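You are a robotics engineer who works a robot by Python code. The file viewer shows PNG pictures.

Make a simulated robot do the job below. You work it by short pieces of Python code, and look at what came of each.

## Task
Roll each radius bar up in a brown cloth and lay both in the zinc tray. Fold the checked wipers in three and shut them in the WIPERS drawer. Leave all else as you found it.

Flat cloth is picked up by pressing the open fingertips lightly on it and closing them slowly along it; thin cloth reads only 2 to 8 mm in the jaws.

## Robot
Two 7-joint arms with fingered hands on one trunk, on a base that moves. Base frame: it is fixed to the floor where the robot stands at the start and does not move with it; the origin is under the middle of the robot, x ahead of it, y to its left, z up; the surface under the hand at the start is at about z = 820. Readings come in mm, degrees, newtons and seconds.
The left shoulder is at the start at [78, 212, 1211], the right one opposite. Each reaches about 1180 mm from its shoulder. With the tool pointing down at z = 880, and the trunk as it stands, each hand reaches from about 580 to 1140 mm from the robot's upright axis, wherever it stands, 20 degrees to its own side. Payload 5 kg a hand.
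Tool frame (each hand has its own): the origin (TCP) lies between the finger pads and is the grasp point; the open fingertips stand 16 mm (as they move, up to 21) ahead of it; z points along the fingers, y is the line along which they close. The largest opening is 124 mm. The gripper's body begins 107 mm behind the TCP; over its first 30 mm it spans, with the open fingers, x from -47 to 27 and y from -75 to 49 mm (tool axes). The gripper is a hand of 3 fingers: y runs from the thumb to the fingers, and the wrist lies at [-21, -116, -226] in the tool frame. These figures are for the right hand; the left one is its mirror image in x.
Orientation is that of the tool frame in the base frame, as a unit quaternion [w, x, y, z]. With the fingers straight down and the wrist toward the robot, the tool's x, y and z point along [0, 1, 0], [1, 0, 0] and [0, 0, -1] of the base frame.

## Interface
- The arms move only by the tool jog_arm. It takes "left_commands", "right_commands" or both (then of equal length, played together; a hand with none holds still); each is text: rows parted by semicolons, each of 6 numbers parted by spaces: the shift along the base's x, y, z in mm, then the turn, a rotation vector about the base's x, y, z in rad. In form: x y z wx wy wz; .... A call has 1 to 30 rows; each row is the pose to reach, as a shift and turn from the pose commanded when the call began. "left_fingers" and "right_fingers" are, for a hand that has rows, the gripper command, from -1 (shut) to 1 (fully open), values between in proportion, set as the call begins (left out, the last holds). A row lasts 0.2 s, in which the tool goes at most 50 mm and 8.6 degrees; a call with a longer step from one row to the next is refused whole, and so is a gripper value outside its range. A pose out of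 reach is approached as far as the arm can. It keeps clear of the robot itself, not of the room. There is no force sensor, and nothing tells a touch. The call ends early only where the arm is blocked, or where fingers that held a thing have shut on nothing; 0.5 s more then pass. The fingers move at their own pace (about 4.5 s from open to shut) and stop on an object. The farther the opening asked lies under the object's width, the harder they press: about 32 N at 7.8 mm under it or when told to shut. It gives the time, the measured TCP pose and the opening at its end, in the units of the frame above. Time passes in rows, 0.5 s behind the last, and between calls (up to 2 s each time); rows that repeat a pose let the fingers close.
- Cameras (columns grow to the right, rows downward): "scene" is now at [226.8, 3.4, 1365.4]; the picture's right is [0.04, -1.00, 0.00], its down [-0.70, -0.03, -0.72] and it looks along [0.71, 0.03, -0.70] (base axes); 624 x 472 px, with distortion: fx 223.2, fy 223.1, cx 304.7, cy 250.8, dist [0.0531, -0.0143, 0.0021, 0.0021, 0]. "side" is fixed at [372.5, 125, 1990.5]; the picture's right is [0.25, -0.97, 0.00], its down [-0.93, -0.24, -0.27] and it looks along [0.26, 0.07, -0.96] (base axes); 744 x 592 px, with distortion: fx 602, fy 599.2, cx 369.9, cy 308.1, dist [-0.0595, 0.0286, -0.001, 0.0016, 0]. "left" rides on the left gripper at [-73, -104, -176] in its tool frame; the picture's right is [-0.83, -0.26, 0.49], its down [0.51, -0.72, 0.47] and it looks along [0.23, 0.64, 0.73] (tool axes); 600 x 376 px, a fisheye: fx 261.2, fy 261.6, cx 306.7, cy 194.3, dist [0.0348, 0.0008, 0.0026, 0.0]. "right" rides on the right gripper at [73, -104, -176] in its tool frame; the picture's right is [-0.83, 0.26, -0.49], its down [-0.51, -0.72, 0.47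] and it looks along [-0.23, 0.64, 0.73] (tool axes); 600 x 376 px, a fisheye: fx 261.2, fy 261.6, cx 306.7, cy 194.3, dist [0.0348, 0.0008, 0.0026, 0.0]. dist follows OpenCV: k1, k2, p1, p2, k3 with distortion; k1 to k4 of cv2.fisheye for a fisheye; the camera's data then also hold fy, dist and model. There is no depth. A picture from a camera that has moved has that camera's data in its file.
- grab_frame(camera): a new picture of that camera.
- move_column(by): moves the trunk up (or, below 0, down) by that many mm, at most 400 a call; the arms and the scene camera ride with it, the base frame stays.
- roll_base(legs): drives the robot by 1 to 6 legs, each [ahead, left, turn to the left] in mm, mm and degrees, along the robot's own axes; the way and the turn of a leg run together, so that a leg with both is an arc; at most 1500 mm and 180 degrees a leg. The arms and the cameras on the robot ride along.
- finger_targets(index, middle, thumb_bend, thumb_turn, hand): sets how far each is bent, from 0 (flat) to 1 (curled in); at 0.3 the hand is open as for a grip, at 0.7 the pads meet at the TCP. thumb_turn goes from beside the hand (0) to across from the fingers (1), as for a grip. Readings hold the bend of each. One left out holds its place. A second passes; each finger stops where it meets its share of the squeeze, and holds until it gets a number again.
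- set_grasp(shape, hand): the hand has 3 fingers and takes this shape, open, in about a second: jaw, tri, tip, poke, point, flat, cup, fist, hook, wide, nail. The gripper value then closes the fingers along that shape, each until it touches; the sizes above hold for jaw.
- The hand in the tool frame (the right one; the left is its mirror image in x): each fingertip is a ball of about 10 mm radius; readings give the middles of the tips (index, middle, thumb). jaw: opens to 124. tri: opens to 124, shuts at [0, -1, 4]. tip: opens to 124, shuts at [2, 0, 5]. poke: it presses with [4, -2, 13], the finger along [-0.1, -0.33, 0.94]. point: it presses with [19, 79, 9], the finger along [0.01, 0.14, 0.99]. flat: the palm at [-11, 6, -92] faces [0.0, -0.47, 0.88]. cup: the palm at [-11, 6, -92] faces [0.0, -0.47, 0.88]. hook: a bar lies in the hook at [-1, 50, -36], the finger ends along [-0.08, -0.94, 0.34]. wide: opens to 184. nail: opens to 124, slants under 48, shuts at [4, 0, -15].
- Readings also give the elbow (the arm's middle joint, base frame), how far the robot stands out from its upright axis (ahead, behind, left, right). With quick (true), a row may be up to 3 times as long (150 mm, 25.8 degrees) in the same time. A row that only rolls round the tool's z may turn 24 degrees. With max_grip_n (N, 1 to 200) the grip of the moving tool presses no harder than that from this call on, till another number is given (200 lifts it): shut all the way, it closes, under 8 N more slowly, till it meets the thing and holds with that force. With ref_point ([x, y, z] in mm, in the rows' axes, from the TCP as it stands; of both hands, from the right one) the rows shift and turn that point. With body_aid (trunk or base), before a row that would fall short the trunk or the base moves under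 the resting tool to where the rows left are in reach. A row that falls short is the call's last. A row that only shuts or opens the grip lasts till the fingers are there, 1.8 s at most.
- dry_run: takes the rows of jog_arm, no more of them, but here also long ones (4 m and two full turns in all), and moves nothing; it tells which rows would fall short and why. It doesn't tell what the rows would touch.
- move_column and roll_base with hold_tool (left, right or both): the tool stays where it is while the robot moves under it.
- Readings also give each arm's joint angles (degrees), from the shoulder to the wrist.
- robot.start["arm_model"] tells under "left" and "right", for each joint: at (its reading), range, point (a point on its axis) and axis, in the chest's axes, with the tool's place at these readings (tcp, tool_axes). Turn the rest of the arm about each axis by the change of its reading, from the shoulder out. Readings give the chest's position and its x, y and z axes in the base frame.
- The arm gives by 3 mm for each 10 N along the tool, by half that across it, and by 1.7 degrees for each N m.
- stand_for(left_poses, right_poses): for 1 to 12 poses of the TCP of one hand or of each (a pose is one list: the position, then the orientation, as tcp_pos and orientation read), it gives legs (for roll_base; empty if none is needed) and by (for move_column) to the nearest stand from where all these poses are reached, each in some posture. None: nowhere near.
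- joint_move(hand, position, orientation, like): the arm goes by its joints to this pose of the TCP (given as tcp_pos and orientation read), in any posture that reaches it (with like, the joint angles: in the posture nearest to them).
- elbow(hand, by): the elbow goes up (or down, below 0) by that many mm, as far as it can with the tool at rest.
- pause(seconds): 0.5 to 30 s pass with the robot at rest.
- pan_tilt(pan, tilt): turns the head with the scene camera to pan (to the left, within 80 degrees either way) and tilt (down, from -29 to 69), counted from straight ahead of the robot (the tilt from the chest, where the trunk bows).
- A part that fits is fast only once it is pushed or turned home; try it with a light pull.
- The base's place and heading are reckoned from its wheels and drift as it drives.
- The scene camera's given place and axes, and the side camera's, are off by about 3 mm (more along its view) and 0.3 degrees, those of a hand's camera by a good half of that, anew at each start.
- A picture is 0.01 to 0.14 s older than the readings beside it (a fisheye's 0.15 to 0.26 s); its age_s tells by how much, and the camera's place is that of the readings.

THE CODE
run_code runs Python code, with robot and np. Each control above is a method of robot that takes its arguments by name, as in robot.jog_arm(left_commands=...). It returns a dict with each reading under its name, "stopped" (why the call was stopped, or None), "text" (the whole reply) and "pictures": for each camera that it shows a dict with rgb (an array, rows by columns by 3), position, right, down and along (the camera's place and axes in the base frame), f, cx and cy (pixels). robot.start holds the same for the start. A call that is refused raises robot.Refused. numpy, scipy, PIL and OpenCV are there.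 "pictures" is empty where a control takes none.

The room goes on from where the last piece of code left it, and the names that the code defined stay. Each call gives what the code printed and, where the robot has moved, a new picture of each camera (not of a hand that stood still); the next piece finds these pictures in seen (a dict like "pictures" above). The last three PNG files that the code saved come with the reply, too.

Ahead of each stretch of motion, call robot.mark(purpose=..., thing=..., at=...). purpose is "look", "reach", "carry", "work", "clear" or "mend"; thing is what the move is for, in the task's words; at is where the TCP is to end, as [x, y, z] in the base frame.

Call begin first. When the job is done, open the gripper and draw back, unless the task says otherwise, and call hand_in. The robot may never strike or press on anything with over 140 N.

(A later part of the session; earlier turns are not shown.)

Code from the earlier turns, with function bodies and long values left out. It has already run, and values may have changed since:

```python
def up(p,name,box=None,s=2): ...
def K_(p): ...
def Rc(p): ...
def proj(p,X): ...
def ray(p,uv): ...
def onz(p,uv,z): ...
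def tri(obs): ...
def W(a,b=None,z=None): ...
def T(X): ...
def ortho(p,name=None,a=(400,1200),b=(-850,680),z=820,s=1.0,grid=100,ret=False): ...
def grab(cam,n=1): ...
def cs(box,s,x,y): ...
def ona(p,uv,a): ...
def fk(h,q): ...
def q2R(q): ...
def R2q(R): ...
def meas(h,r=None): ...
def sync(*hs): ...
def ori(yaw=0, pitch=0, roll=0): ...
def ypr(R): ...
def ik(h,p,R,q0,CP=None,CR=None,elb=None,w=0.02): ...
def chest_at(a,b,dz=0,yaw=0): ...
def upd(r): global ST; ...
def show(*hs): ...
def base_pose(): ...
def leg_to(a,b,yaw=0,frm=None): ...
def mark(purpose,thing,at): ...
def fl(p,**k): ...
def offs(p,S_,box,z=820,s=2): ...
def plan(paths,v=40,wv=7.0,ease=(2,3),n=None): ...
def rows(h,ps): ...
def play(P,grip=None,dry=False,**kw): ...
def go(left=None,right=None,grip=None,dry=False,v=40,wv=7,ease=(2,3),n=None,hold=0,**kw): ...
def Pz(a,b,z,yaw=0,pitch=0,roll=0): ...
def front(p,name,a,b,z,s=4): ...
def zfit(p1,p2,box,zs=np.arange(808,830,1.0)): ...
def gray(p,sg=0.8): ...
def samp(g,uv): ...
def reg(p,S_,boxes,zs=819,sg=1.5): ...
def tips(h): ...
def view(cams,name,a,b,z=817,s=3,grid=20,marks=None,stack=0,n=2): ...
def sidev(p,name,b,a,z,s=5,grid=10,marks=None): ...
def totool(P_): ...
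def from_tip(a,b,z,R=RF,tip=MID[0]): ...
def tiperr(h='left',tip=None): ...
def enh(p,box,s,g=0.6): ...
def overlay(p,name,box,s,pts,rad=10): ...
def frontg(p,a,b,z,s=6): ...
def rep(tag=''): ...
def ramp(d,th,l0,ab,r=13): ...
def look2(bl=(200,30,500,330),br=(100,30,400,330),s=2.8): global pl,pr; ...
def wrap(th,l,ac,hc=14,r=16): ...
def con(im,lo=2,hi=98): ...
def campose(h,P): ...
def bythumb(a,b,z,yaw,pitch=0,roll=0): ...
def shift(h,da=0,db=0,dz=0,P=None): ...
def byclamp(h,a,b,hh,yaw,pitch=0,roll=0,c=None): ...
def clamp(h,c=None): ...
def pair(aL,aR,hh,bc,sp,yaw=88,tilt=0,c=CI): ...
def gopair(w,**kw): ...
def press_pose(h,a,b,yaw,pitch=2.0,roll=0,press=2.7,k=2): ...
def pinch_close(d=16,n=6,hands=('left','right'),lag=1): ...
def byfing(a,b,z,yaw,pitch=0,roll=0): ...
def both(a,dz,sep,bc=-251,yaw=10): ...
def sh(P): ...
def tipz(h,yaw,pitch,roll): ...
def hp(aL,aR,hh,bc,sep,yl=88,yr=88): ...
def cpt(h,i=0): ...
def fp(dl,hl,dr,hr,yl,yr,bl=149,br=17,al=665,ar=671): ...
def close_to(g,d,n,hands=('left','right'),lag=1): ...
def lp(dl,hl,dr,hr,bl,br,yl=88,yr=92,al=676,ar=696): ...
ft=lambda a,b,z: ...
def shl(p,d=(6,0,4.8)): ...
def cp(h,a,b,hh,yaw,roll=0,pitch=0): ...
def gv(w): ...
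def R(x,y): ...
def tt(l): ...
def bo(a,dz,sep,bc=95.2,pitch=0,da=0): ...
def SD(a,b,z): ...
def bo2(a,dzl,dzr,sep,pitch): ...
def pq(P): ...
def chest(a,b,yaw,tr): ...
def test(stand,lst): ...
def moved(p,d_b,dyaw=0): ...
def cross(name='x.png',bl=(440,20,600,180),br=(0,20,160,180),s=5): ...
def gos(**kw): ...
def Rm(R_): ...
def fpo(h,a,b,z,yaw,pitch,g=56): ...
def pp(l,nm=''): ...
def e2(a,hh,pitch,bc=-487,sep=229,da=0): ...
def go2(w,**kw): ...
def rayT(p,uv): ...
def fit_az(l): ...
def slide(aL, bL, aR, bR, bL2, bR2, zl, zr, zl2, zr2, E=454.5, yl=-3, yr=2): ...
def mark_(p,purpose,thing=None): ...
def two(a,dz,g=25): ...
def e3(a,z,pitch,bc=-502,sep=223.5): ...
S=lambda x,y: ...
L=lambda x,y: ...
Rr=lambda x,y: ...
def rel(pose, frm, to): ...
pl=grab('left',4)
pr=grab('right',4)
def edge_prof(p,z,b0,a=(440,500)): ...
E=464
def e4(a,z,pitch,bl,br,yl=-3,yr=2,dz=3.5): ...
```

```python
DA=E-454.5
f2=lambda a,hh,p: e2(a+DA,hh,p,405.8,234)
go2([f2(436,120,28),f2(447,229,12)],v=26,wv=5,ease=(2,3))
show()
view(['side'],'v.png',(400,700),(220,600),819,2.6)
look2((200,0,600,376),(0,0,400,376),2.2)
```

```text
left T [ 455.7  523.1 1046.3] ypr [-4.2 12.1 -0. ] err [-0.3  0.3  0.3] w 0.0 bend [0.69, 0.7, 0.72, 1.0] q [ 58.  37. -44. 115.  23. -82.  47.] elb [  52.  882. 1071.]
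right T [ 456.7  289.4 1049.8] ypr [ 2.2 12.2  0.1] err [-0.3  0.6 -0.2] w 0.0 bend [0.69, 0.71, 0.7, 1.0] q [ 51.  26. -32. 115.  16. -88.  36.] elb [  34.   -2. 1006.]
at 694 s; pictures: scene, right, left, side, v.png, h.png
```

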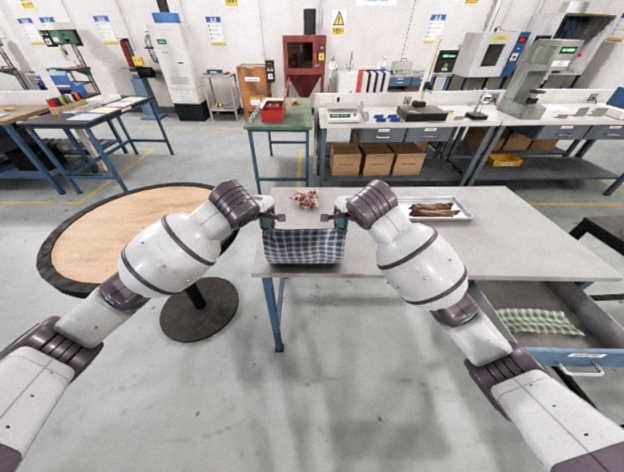

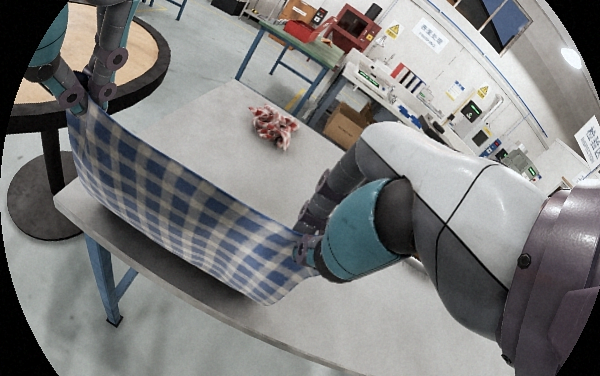

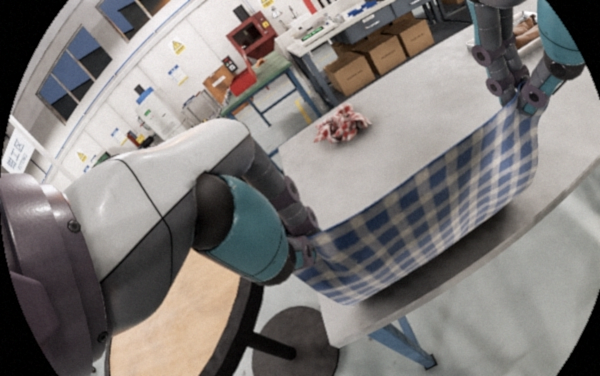

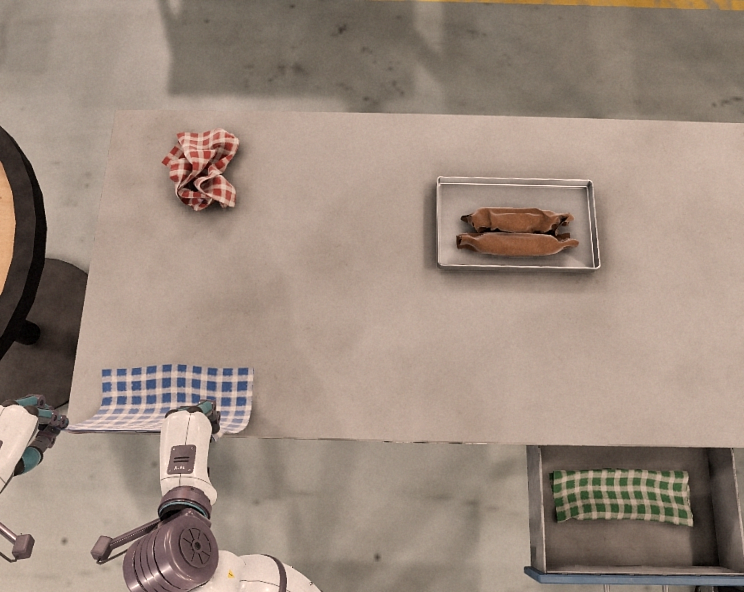

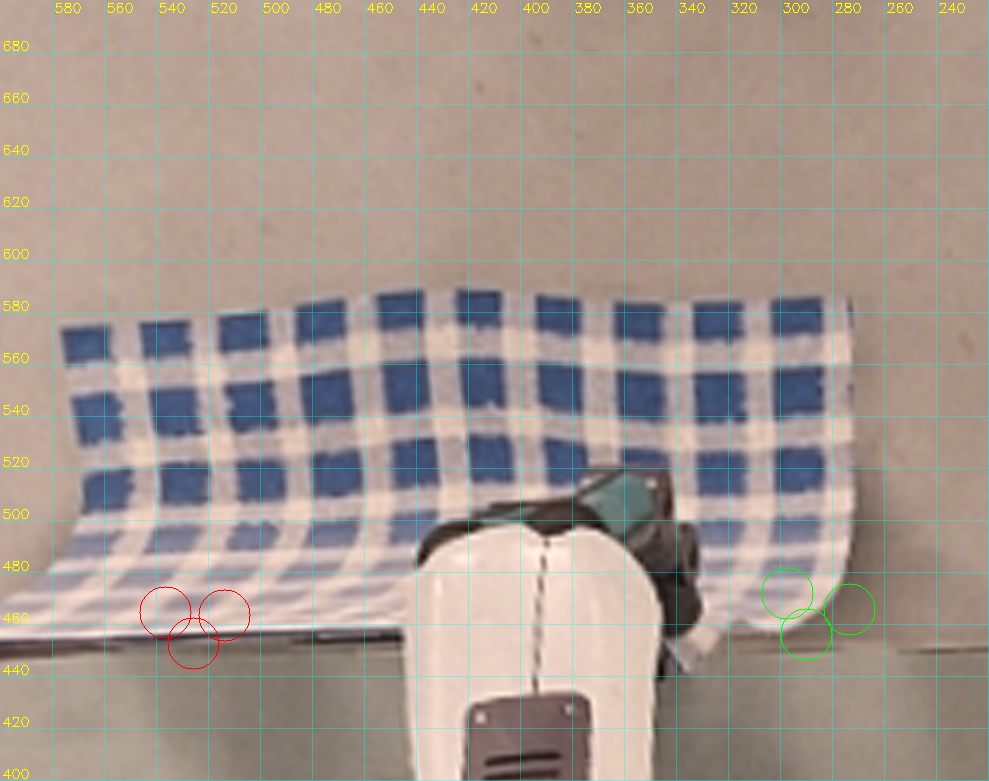

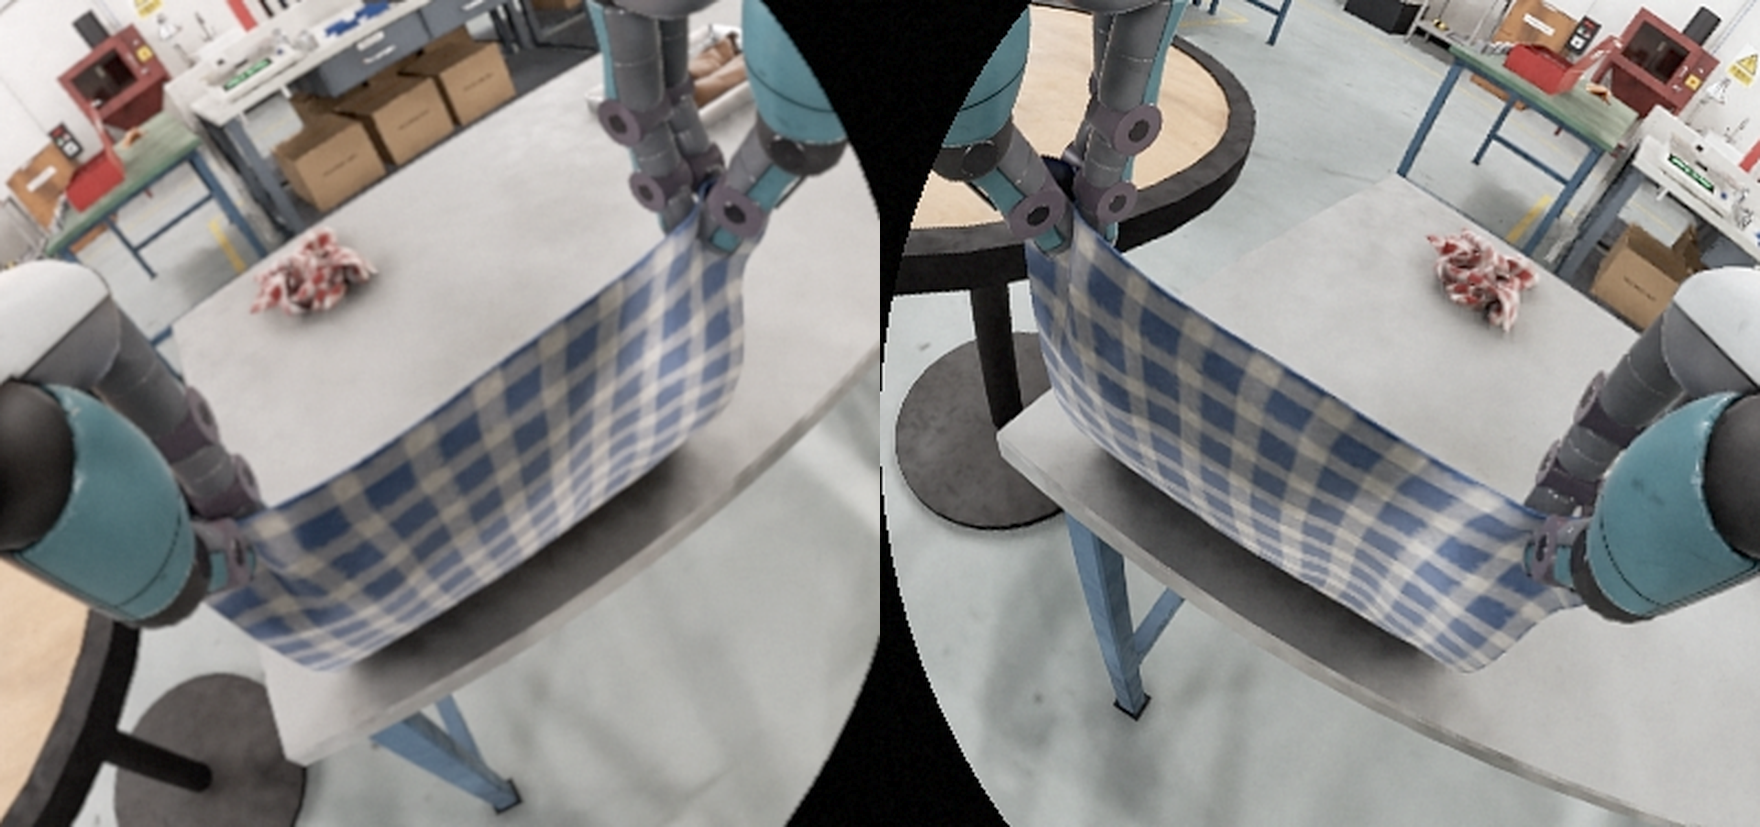

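```python
mark_(f2(650,64,0)[0][0],'work')
go2([f2(470,198,9),f2(533,176,4),f2(608,128,0),f2(650,66,0)],v=24,wv=5,ease=(2,3))
show()
view(['side','left','right'],'v.png',(440,680),(220,600),822,2.4)
look2((200,0,600,376),(0,0,400,376),2.2)
```

```text
left T [658.9 521.9 882.8] ypr [-4.2 -0.2  0. ] err [-0.1 -0.9 -0.2] w 0.0 bend [0.7, 0.69, 0.73, 1.0] q [ 69.  18. -48.  62.  30. -62.  28.] elb [ 146.  742. 1091.]
right T [660.1 289.  887.3] ypr [ 1.8  0.1 -0.1] err [0.1 0.2 0.3] w 0.0 bend [0.68, 0.71, 0.7, 1.0] q [ 65.  12. -35.  62.  20. -66.  23.] elb [ 133.  109. 1062.]
at 698 s; pictures: scene, right, left, side, v.png, h.png
```

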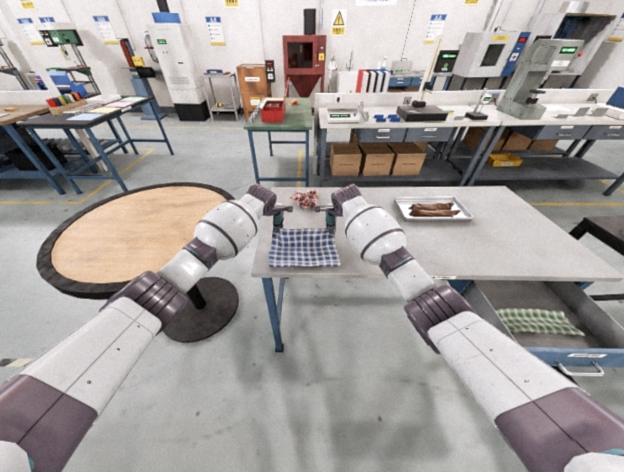

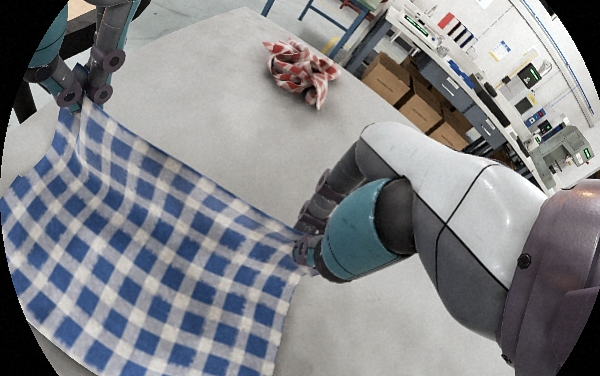

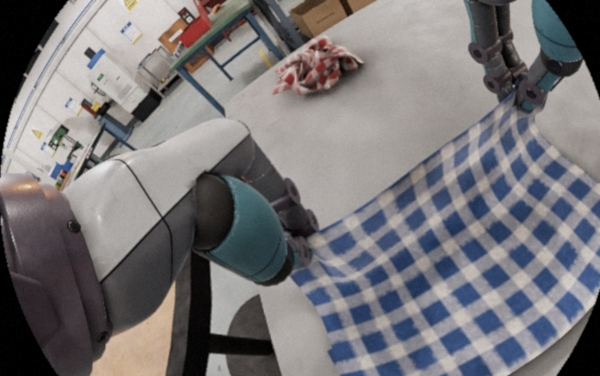

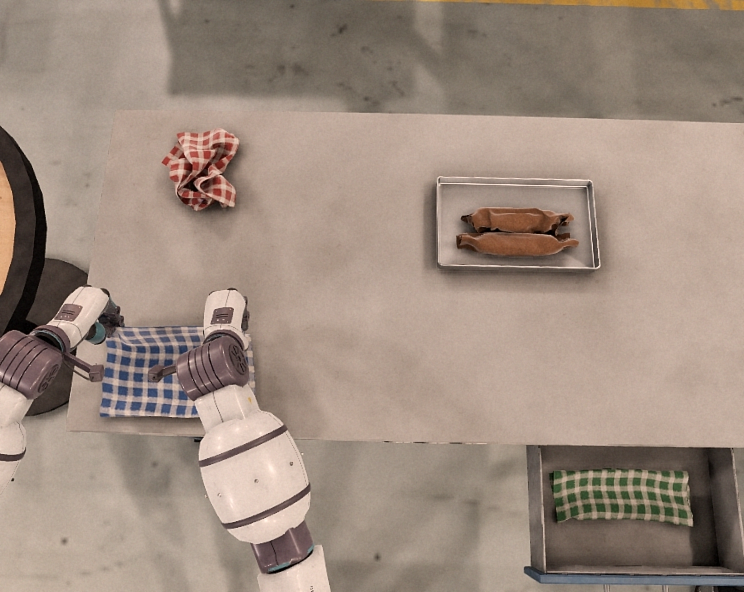

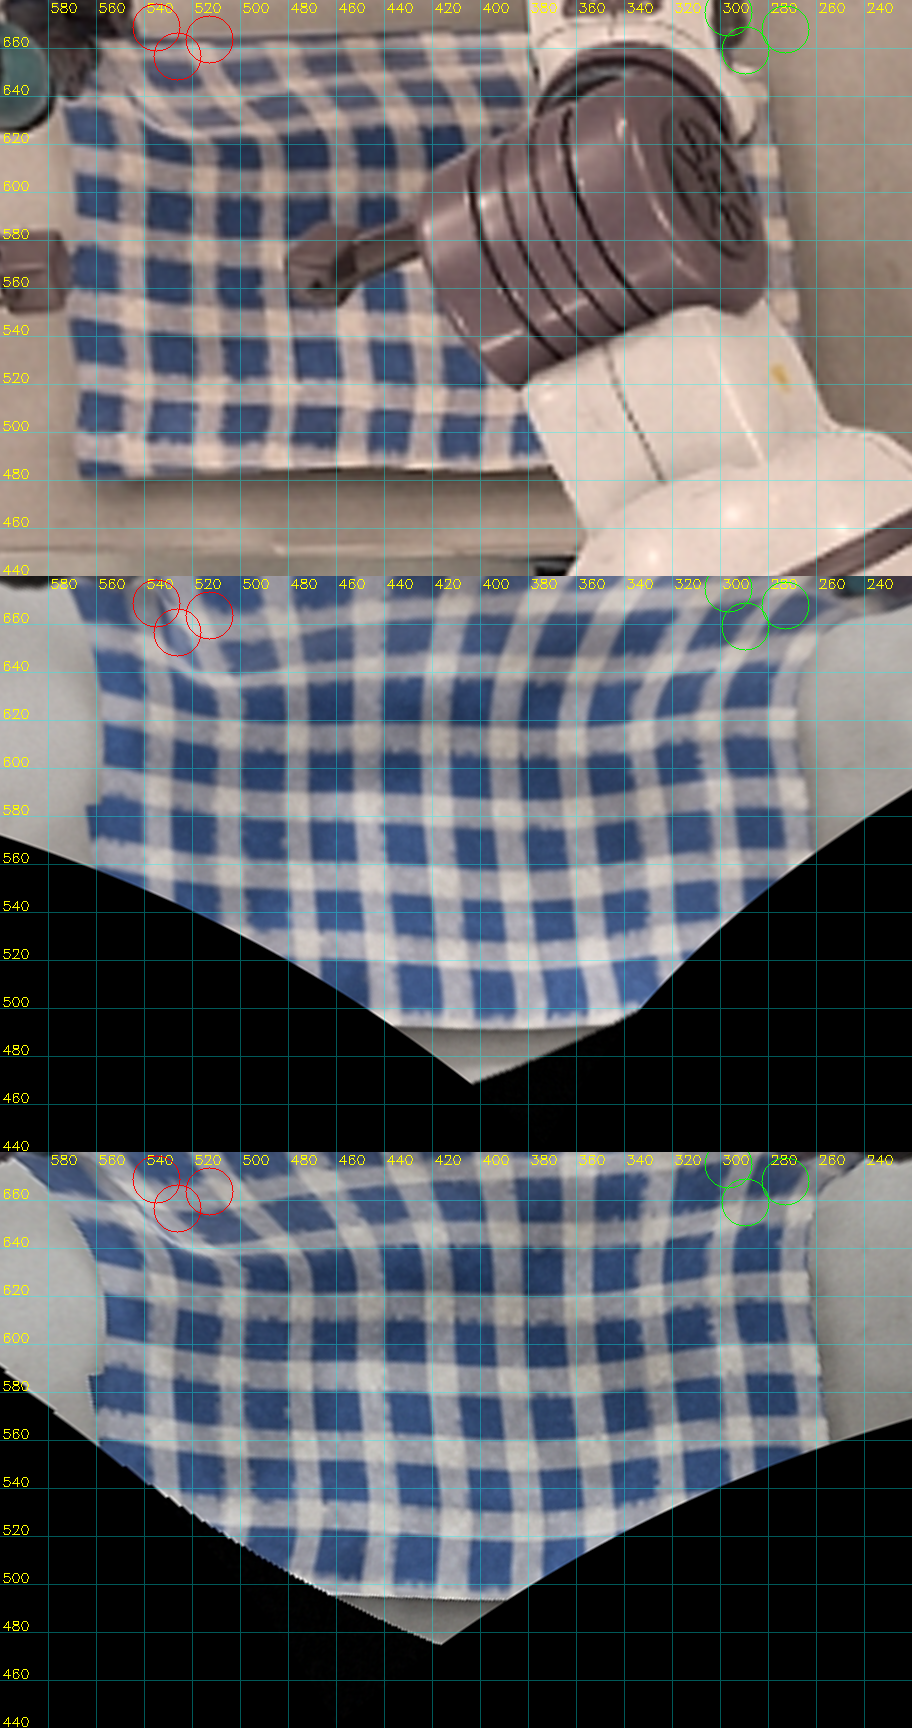

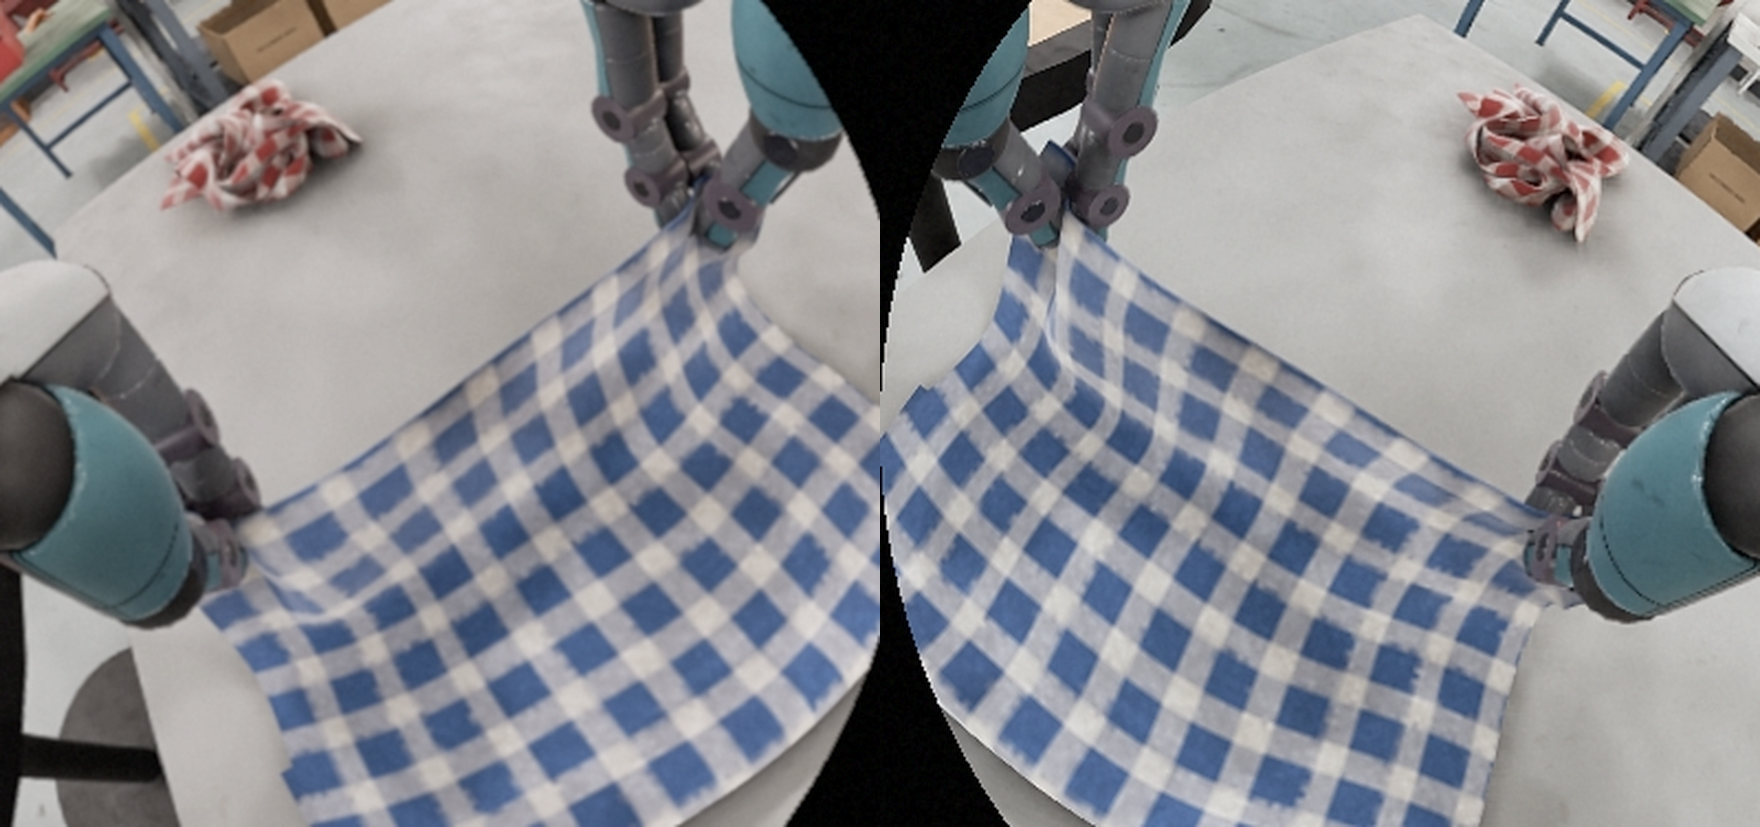

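```python
mark_(f2(512,36,33)[0][0],'work')
go2([f2(619,84,6),f2(569,86,16),f2(529,62,27),f2(512,36,33)],v=18,wv=5,ease=(2,3))
show()
view(['side'],'v.png',(440,680),(220,600),822,2.6)
look2((200,0,600,376),(0,0,400,376),2.2)
```

```text
left T [520.5 521.8 853.7] ypr [-4.1 32.8  0.1] err [-0.5 -1.   0.7] w 0.0 bend [0.71, 0.69, 0.73, 1.0] q [ 40.  30. -44.  98. -16. -45.  59.] elb [-42. 837. 966.]
right T [521.9 289.9 856.3] ypr [ 2.1 33.   0.1] err [-0.1  1.1 -0.7] w 0.0 bend [0.69, 0.71, 0.7, 1.0] q [ 34.  22. -32.  98. -16. -44.  47.] elb [-74.  35. 925.]
at 702 s; pictures: scene, right, left, side, v.png, h.png
```

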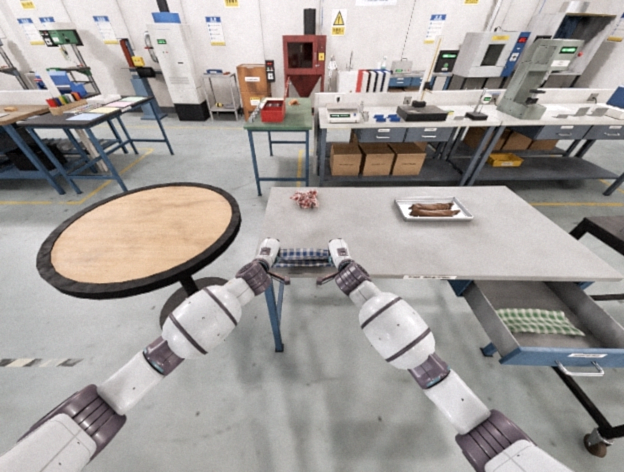

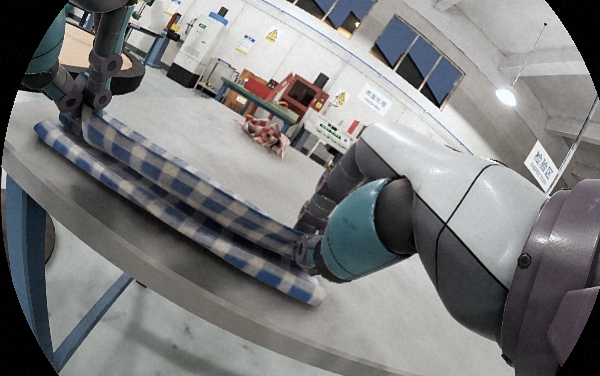

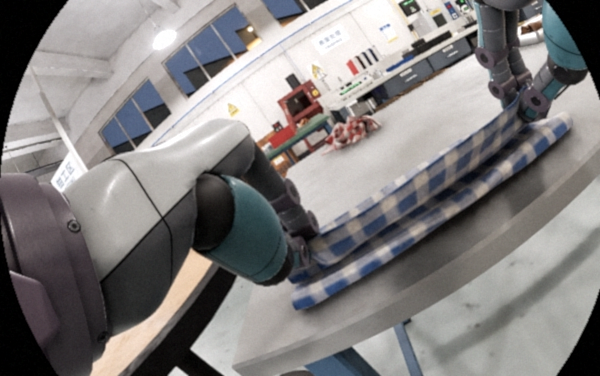

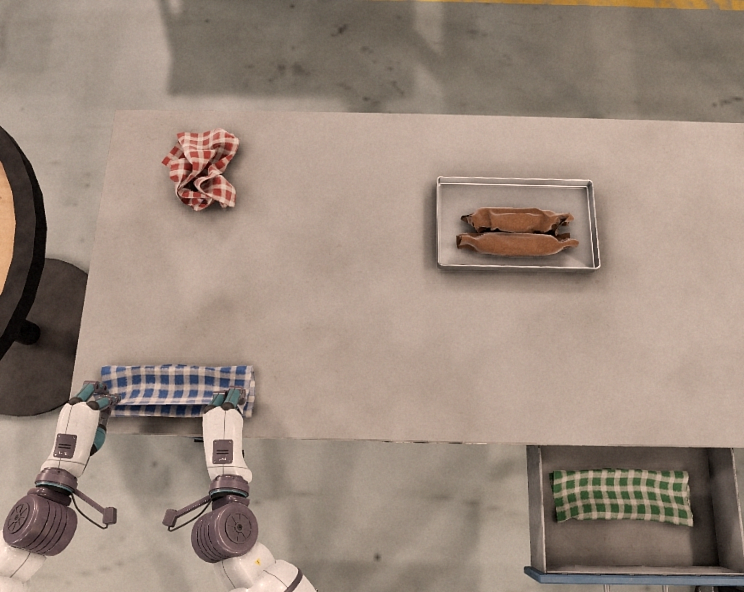

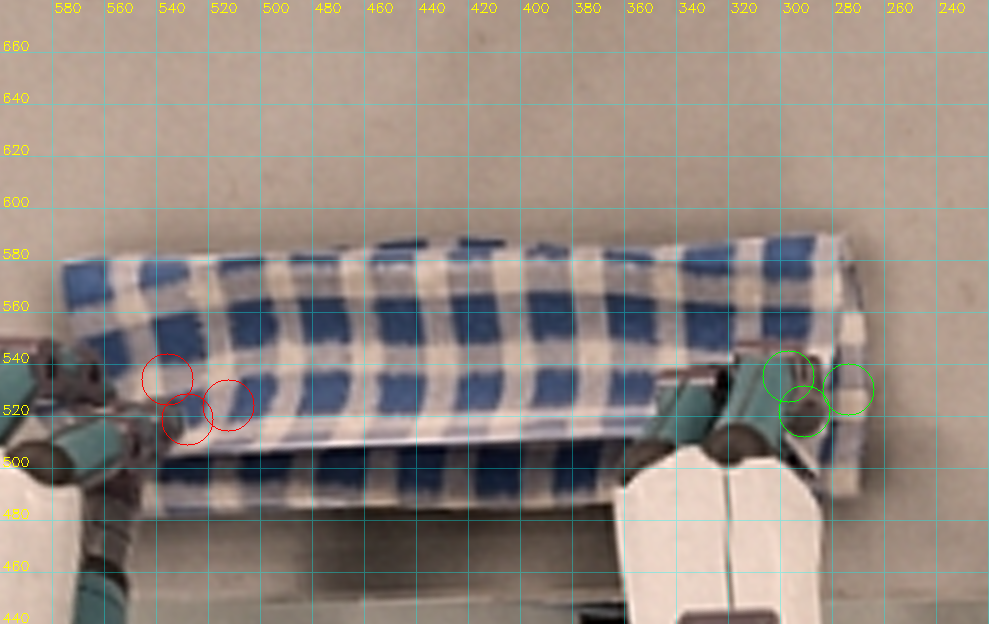

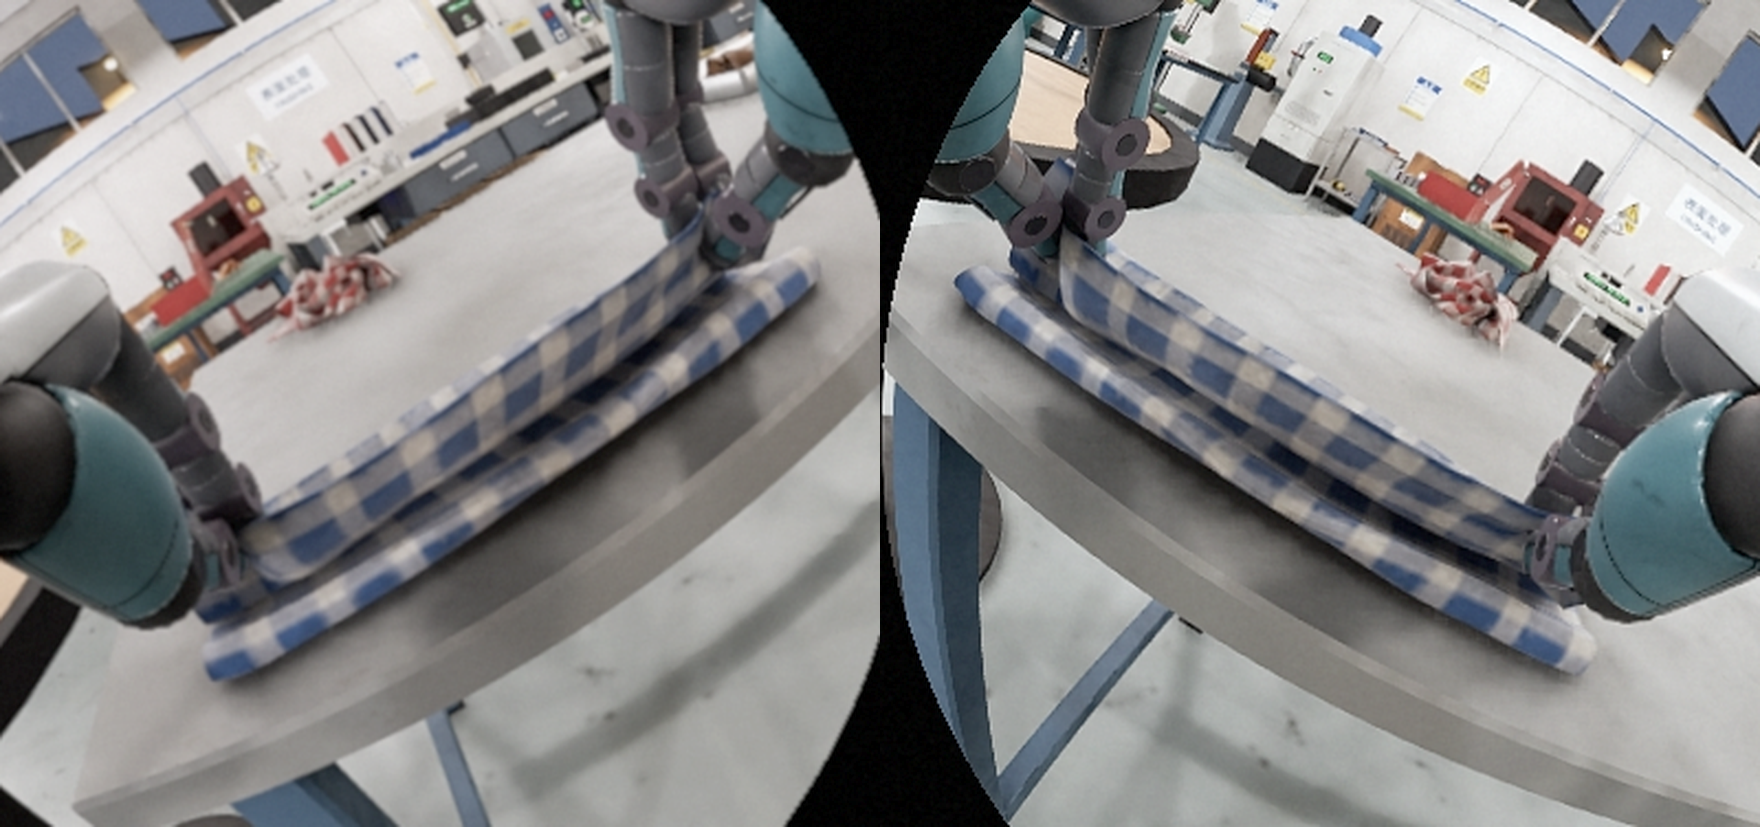

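```python
mark_(f2(465,78,25)[0][0],'clear')
go2([f2(504,40,35)],grip={'left':34,'right':34},n=5,ease=(1,1))
go2([f2(487,50,35),f2(462,78,26)],v=16,ease=(1,2))
show()
view(['side','left','right'],'v.png',(440,620),(220,600),824,2.6)
look2((200,0,600,376),(0,0,400,376),2.2)
```

```text
left T [470.7 522.7 895.7] ypr [-3.7 25.9 -0.1] err [-0.3 -0.1  0.7] w 35.2 bend [0.59, 0.59, 0.59, 1.0] q [ 41.  35. -44. 109.  -4. -58.  54.] elb [-40. 868. 987.]
right T [471.9 288.9 898.7] ypr [ 2.  26.  -0.1] err [-0.1  0.1 -0.3] w 34.6 bend [0.59, 0.59, 0.59, 1.0] q [ 34.  25. -33. 109.  -6. -58.  42.] elb [-74.   7. 936.]
at 705 s; pictures: scene, right, left, side, v.png, h.png
```

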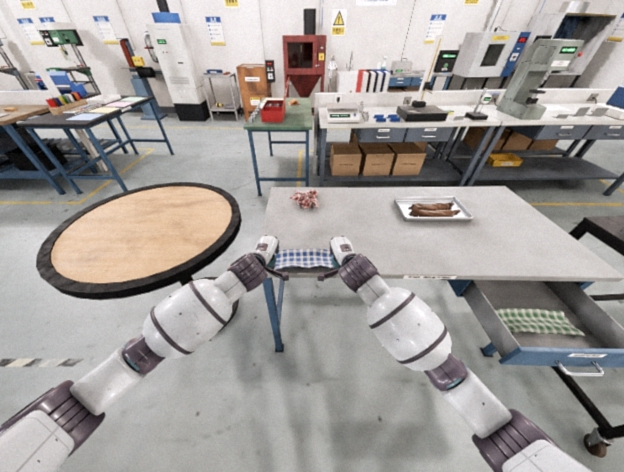

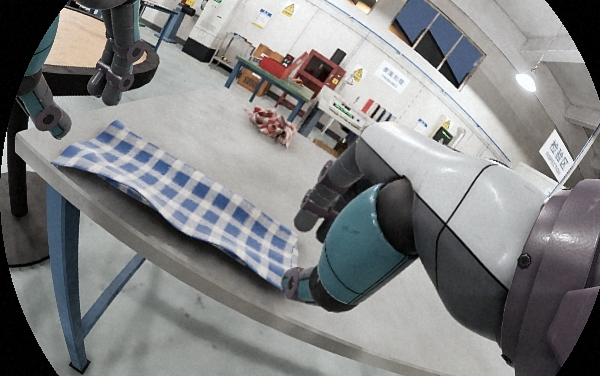

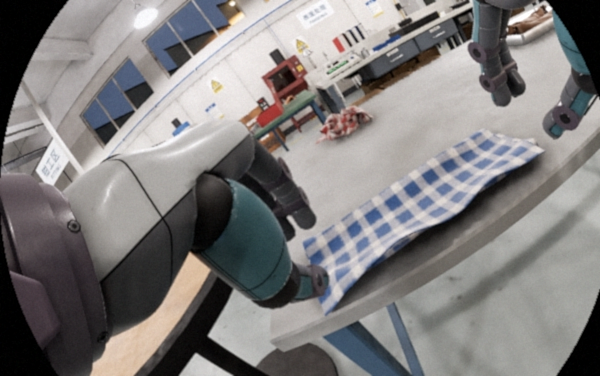

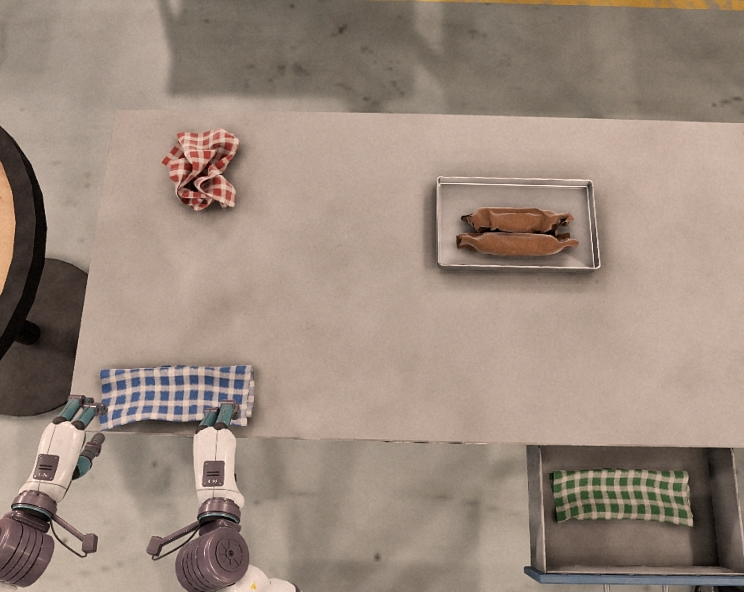

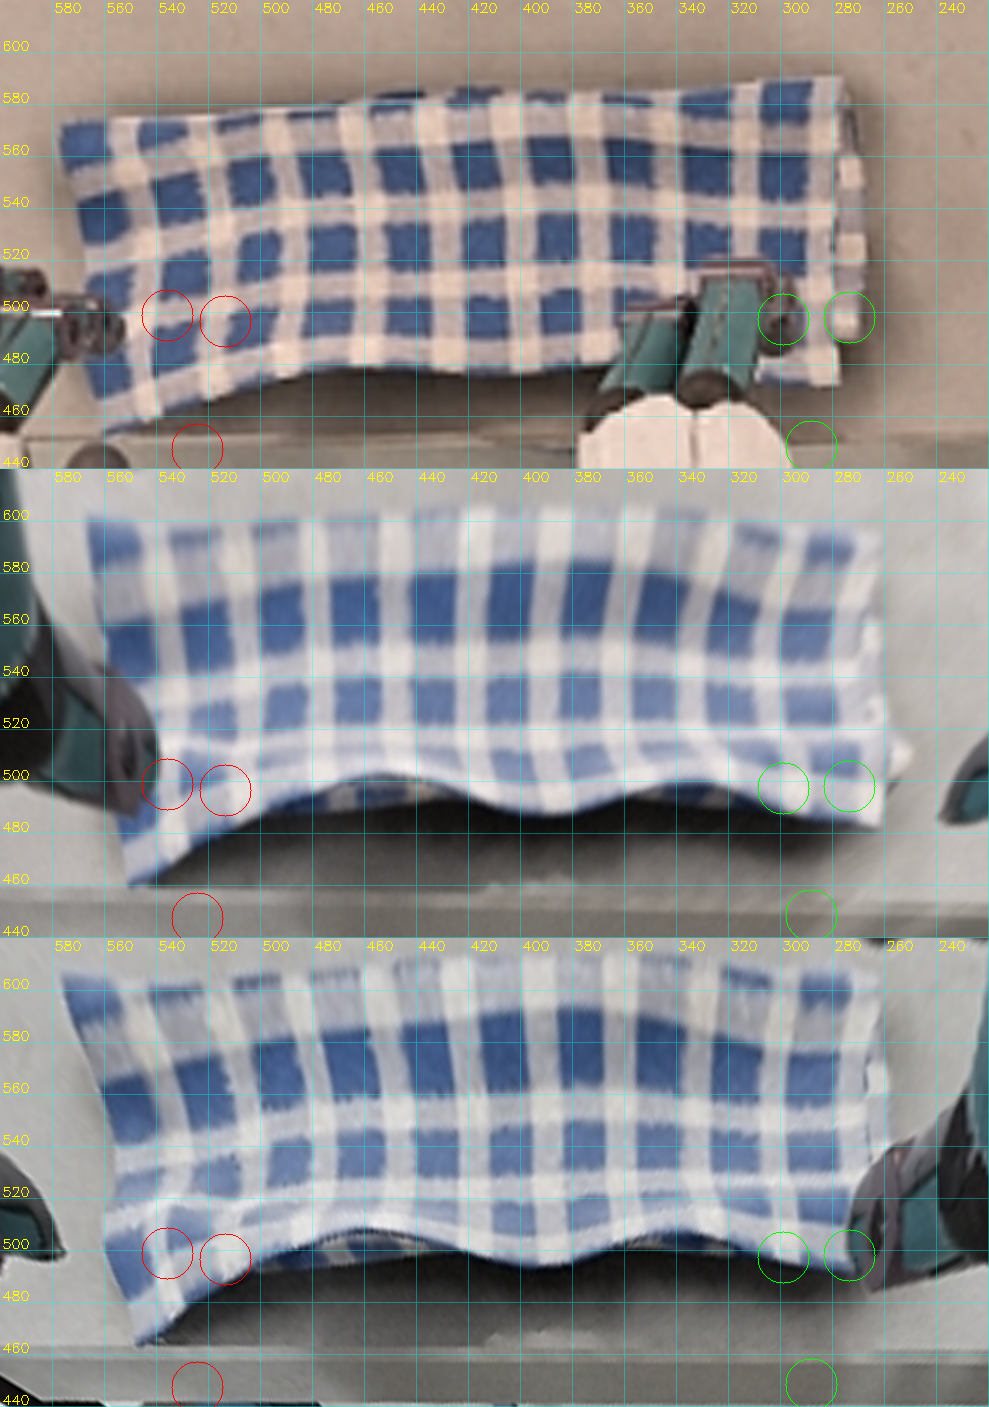

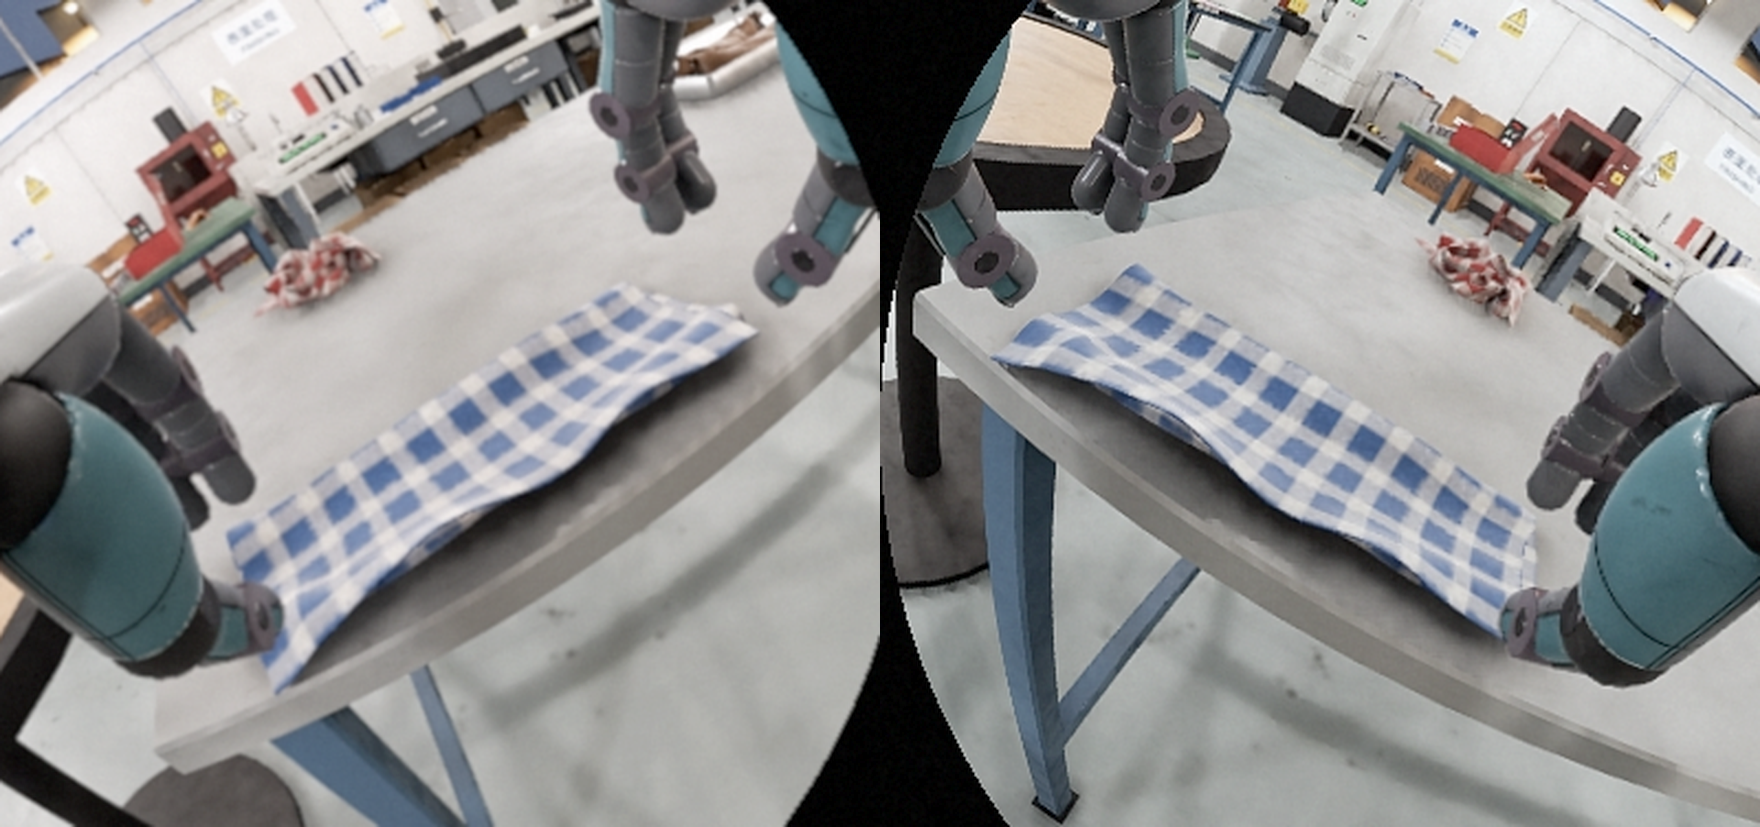

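```python
mark_(fpo('left',544,527,824.6,-3,-3)[0],'reach')
gos(left=[fpo('left',530,527,885,-3,6),fpo('left',544,527,852,-3,-3)],right=[fpo('right',535,293,889,2,6),fpo('right',550,293,857,2,-3)],grip={'left':56,'right':56},v=25,ease=(2,1))
slide(544,527,550,293,527,293,824.6,830,824.6,828,E=464)
look2((200,0,600,376),(0,0,400,376),2.2); cross()
view(['side'],'v.png',(400,580),(230,600),822,3,n=3)
```

```text
left T [507.1 524.6 833.8] ypr [-3.2 -2.9  0.1] err [ 0.3 -0.4  2.7] w 55.0 bend [0.52, 0.52, 0.54, 1.0] q [ 54.  28. -47.  89.  25. -72.  39.] elb [  53.  818. 1023.]
right T [513.6 295.7 839.7] ypr [ 2.  -2.7 -0.1] err [0.7 0.  3.2] w 54.1 bend [0.52, 0.52, 0.53, 1.0] q [ 49.  19. -35.  88.  17. -76.  31.] elb [ 35.  54. 981.]
left T [457.1 523.5 817.4] ypr [-3.1 48.2 -0.2] err [-3.1 -0.4  5.6] w 17.9 bend [0.69, 0.65, 0.65, 1.0] q [ 23.  26. -35.  99. -55. -33.  82.] elb [-152.  805.  910.]
right T [459.3 296.5 817.1] ypr [ 2.1 48.2 -0.1] err [-0.9  0.1  1.9] w 29.8 bend [0.65, 0.62, 0.63, 1.0] q [ 17.  12. -21.  98. -51. -23.  63.] elb [-196.  105.  874.]
[array([469.3, 514.3, 824.9]), array([472.4, 538.3, 829.8]), array([452. , 522.1, 811.7])]
[array([474.7, 306.2, 829.3]), array([478.5, 282.3, 831.6]), array([449.9, 297.2, 807.3])]
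at 714 s; pictures: scene, right, left, side, h.png, x.png, v.png
```

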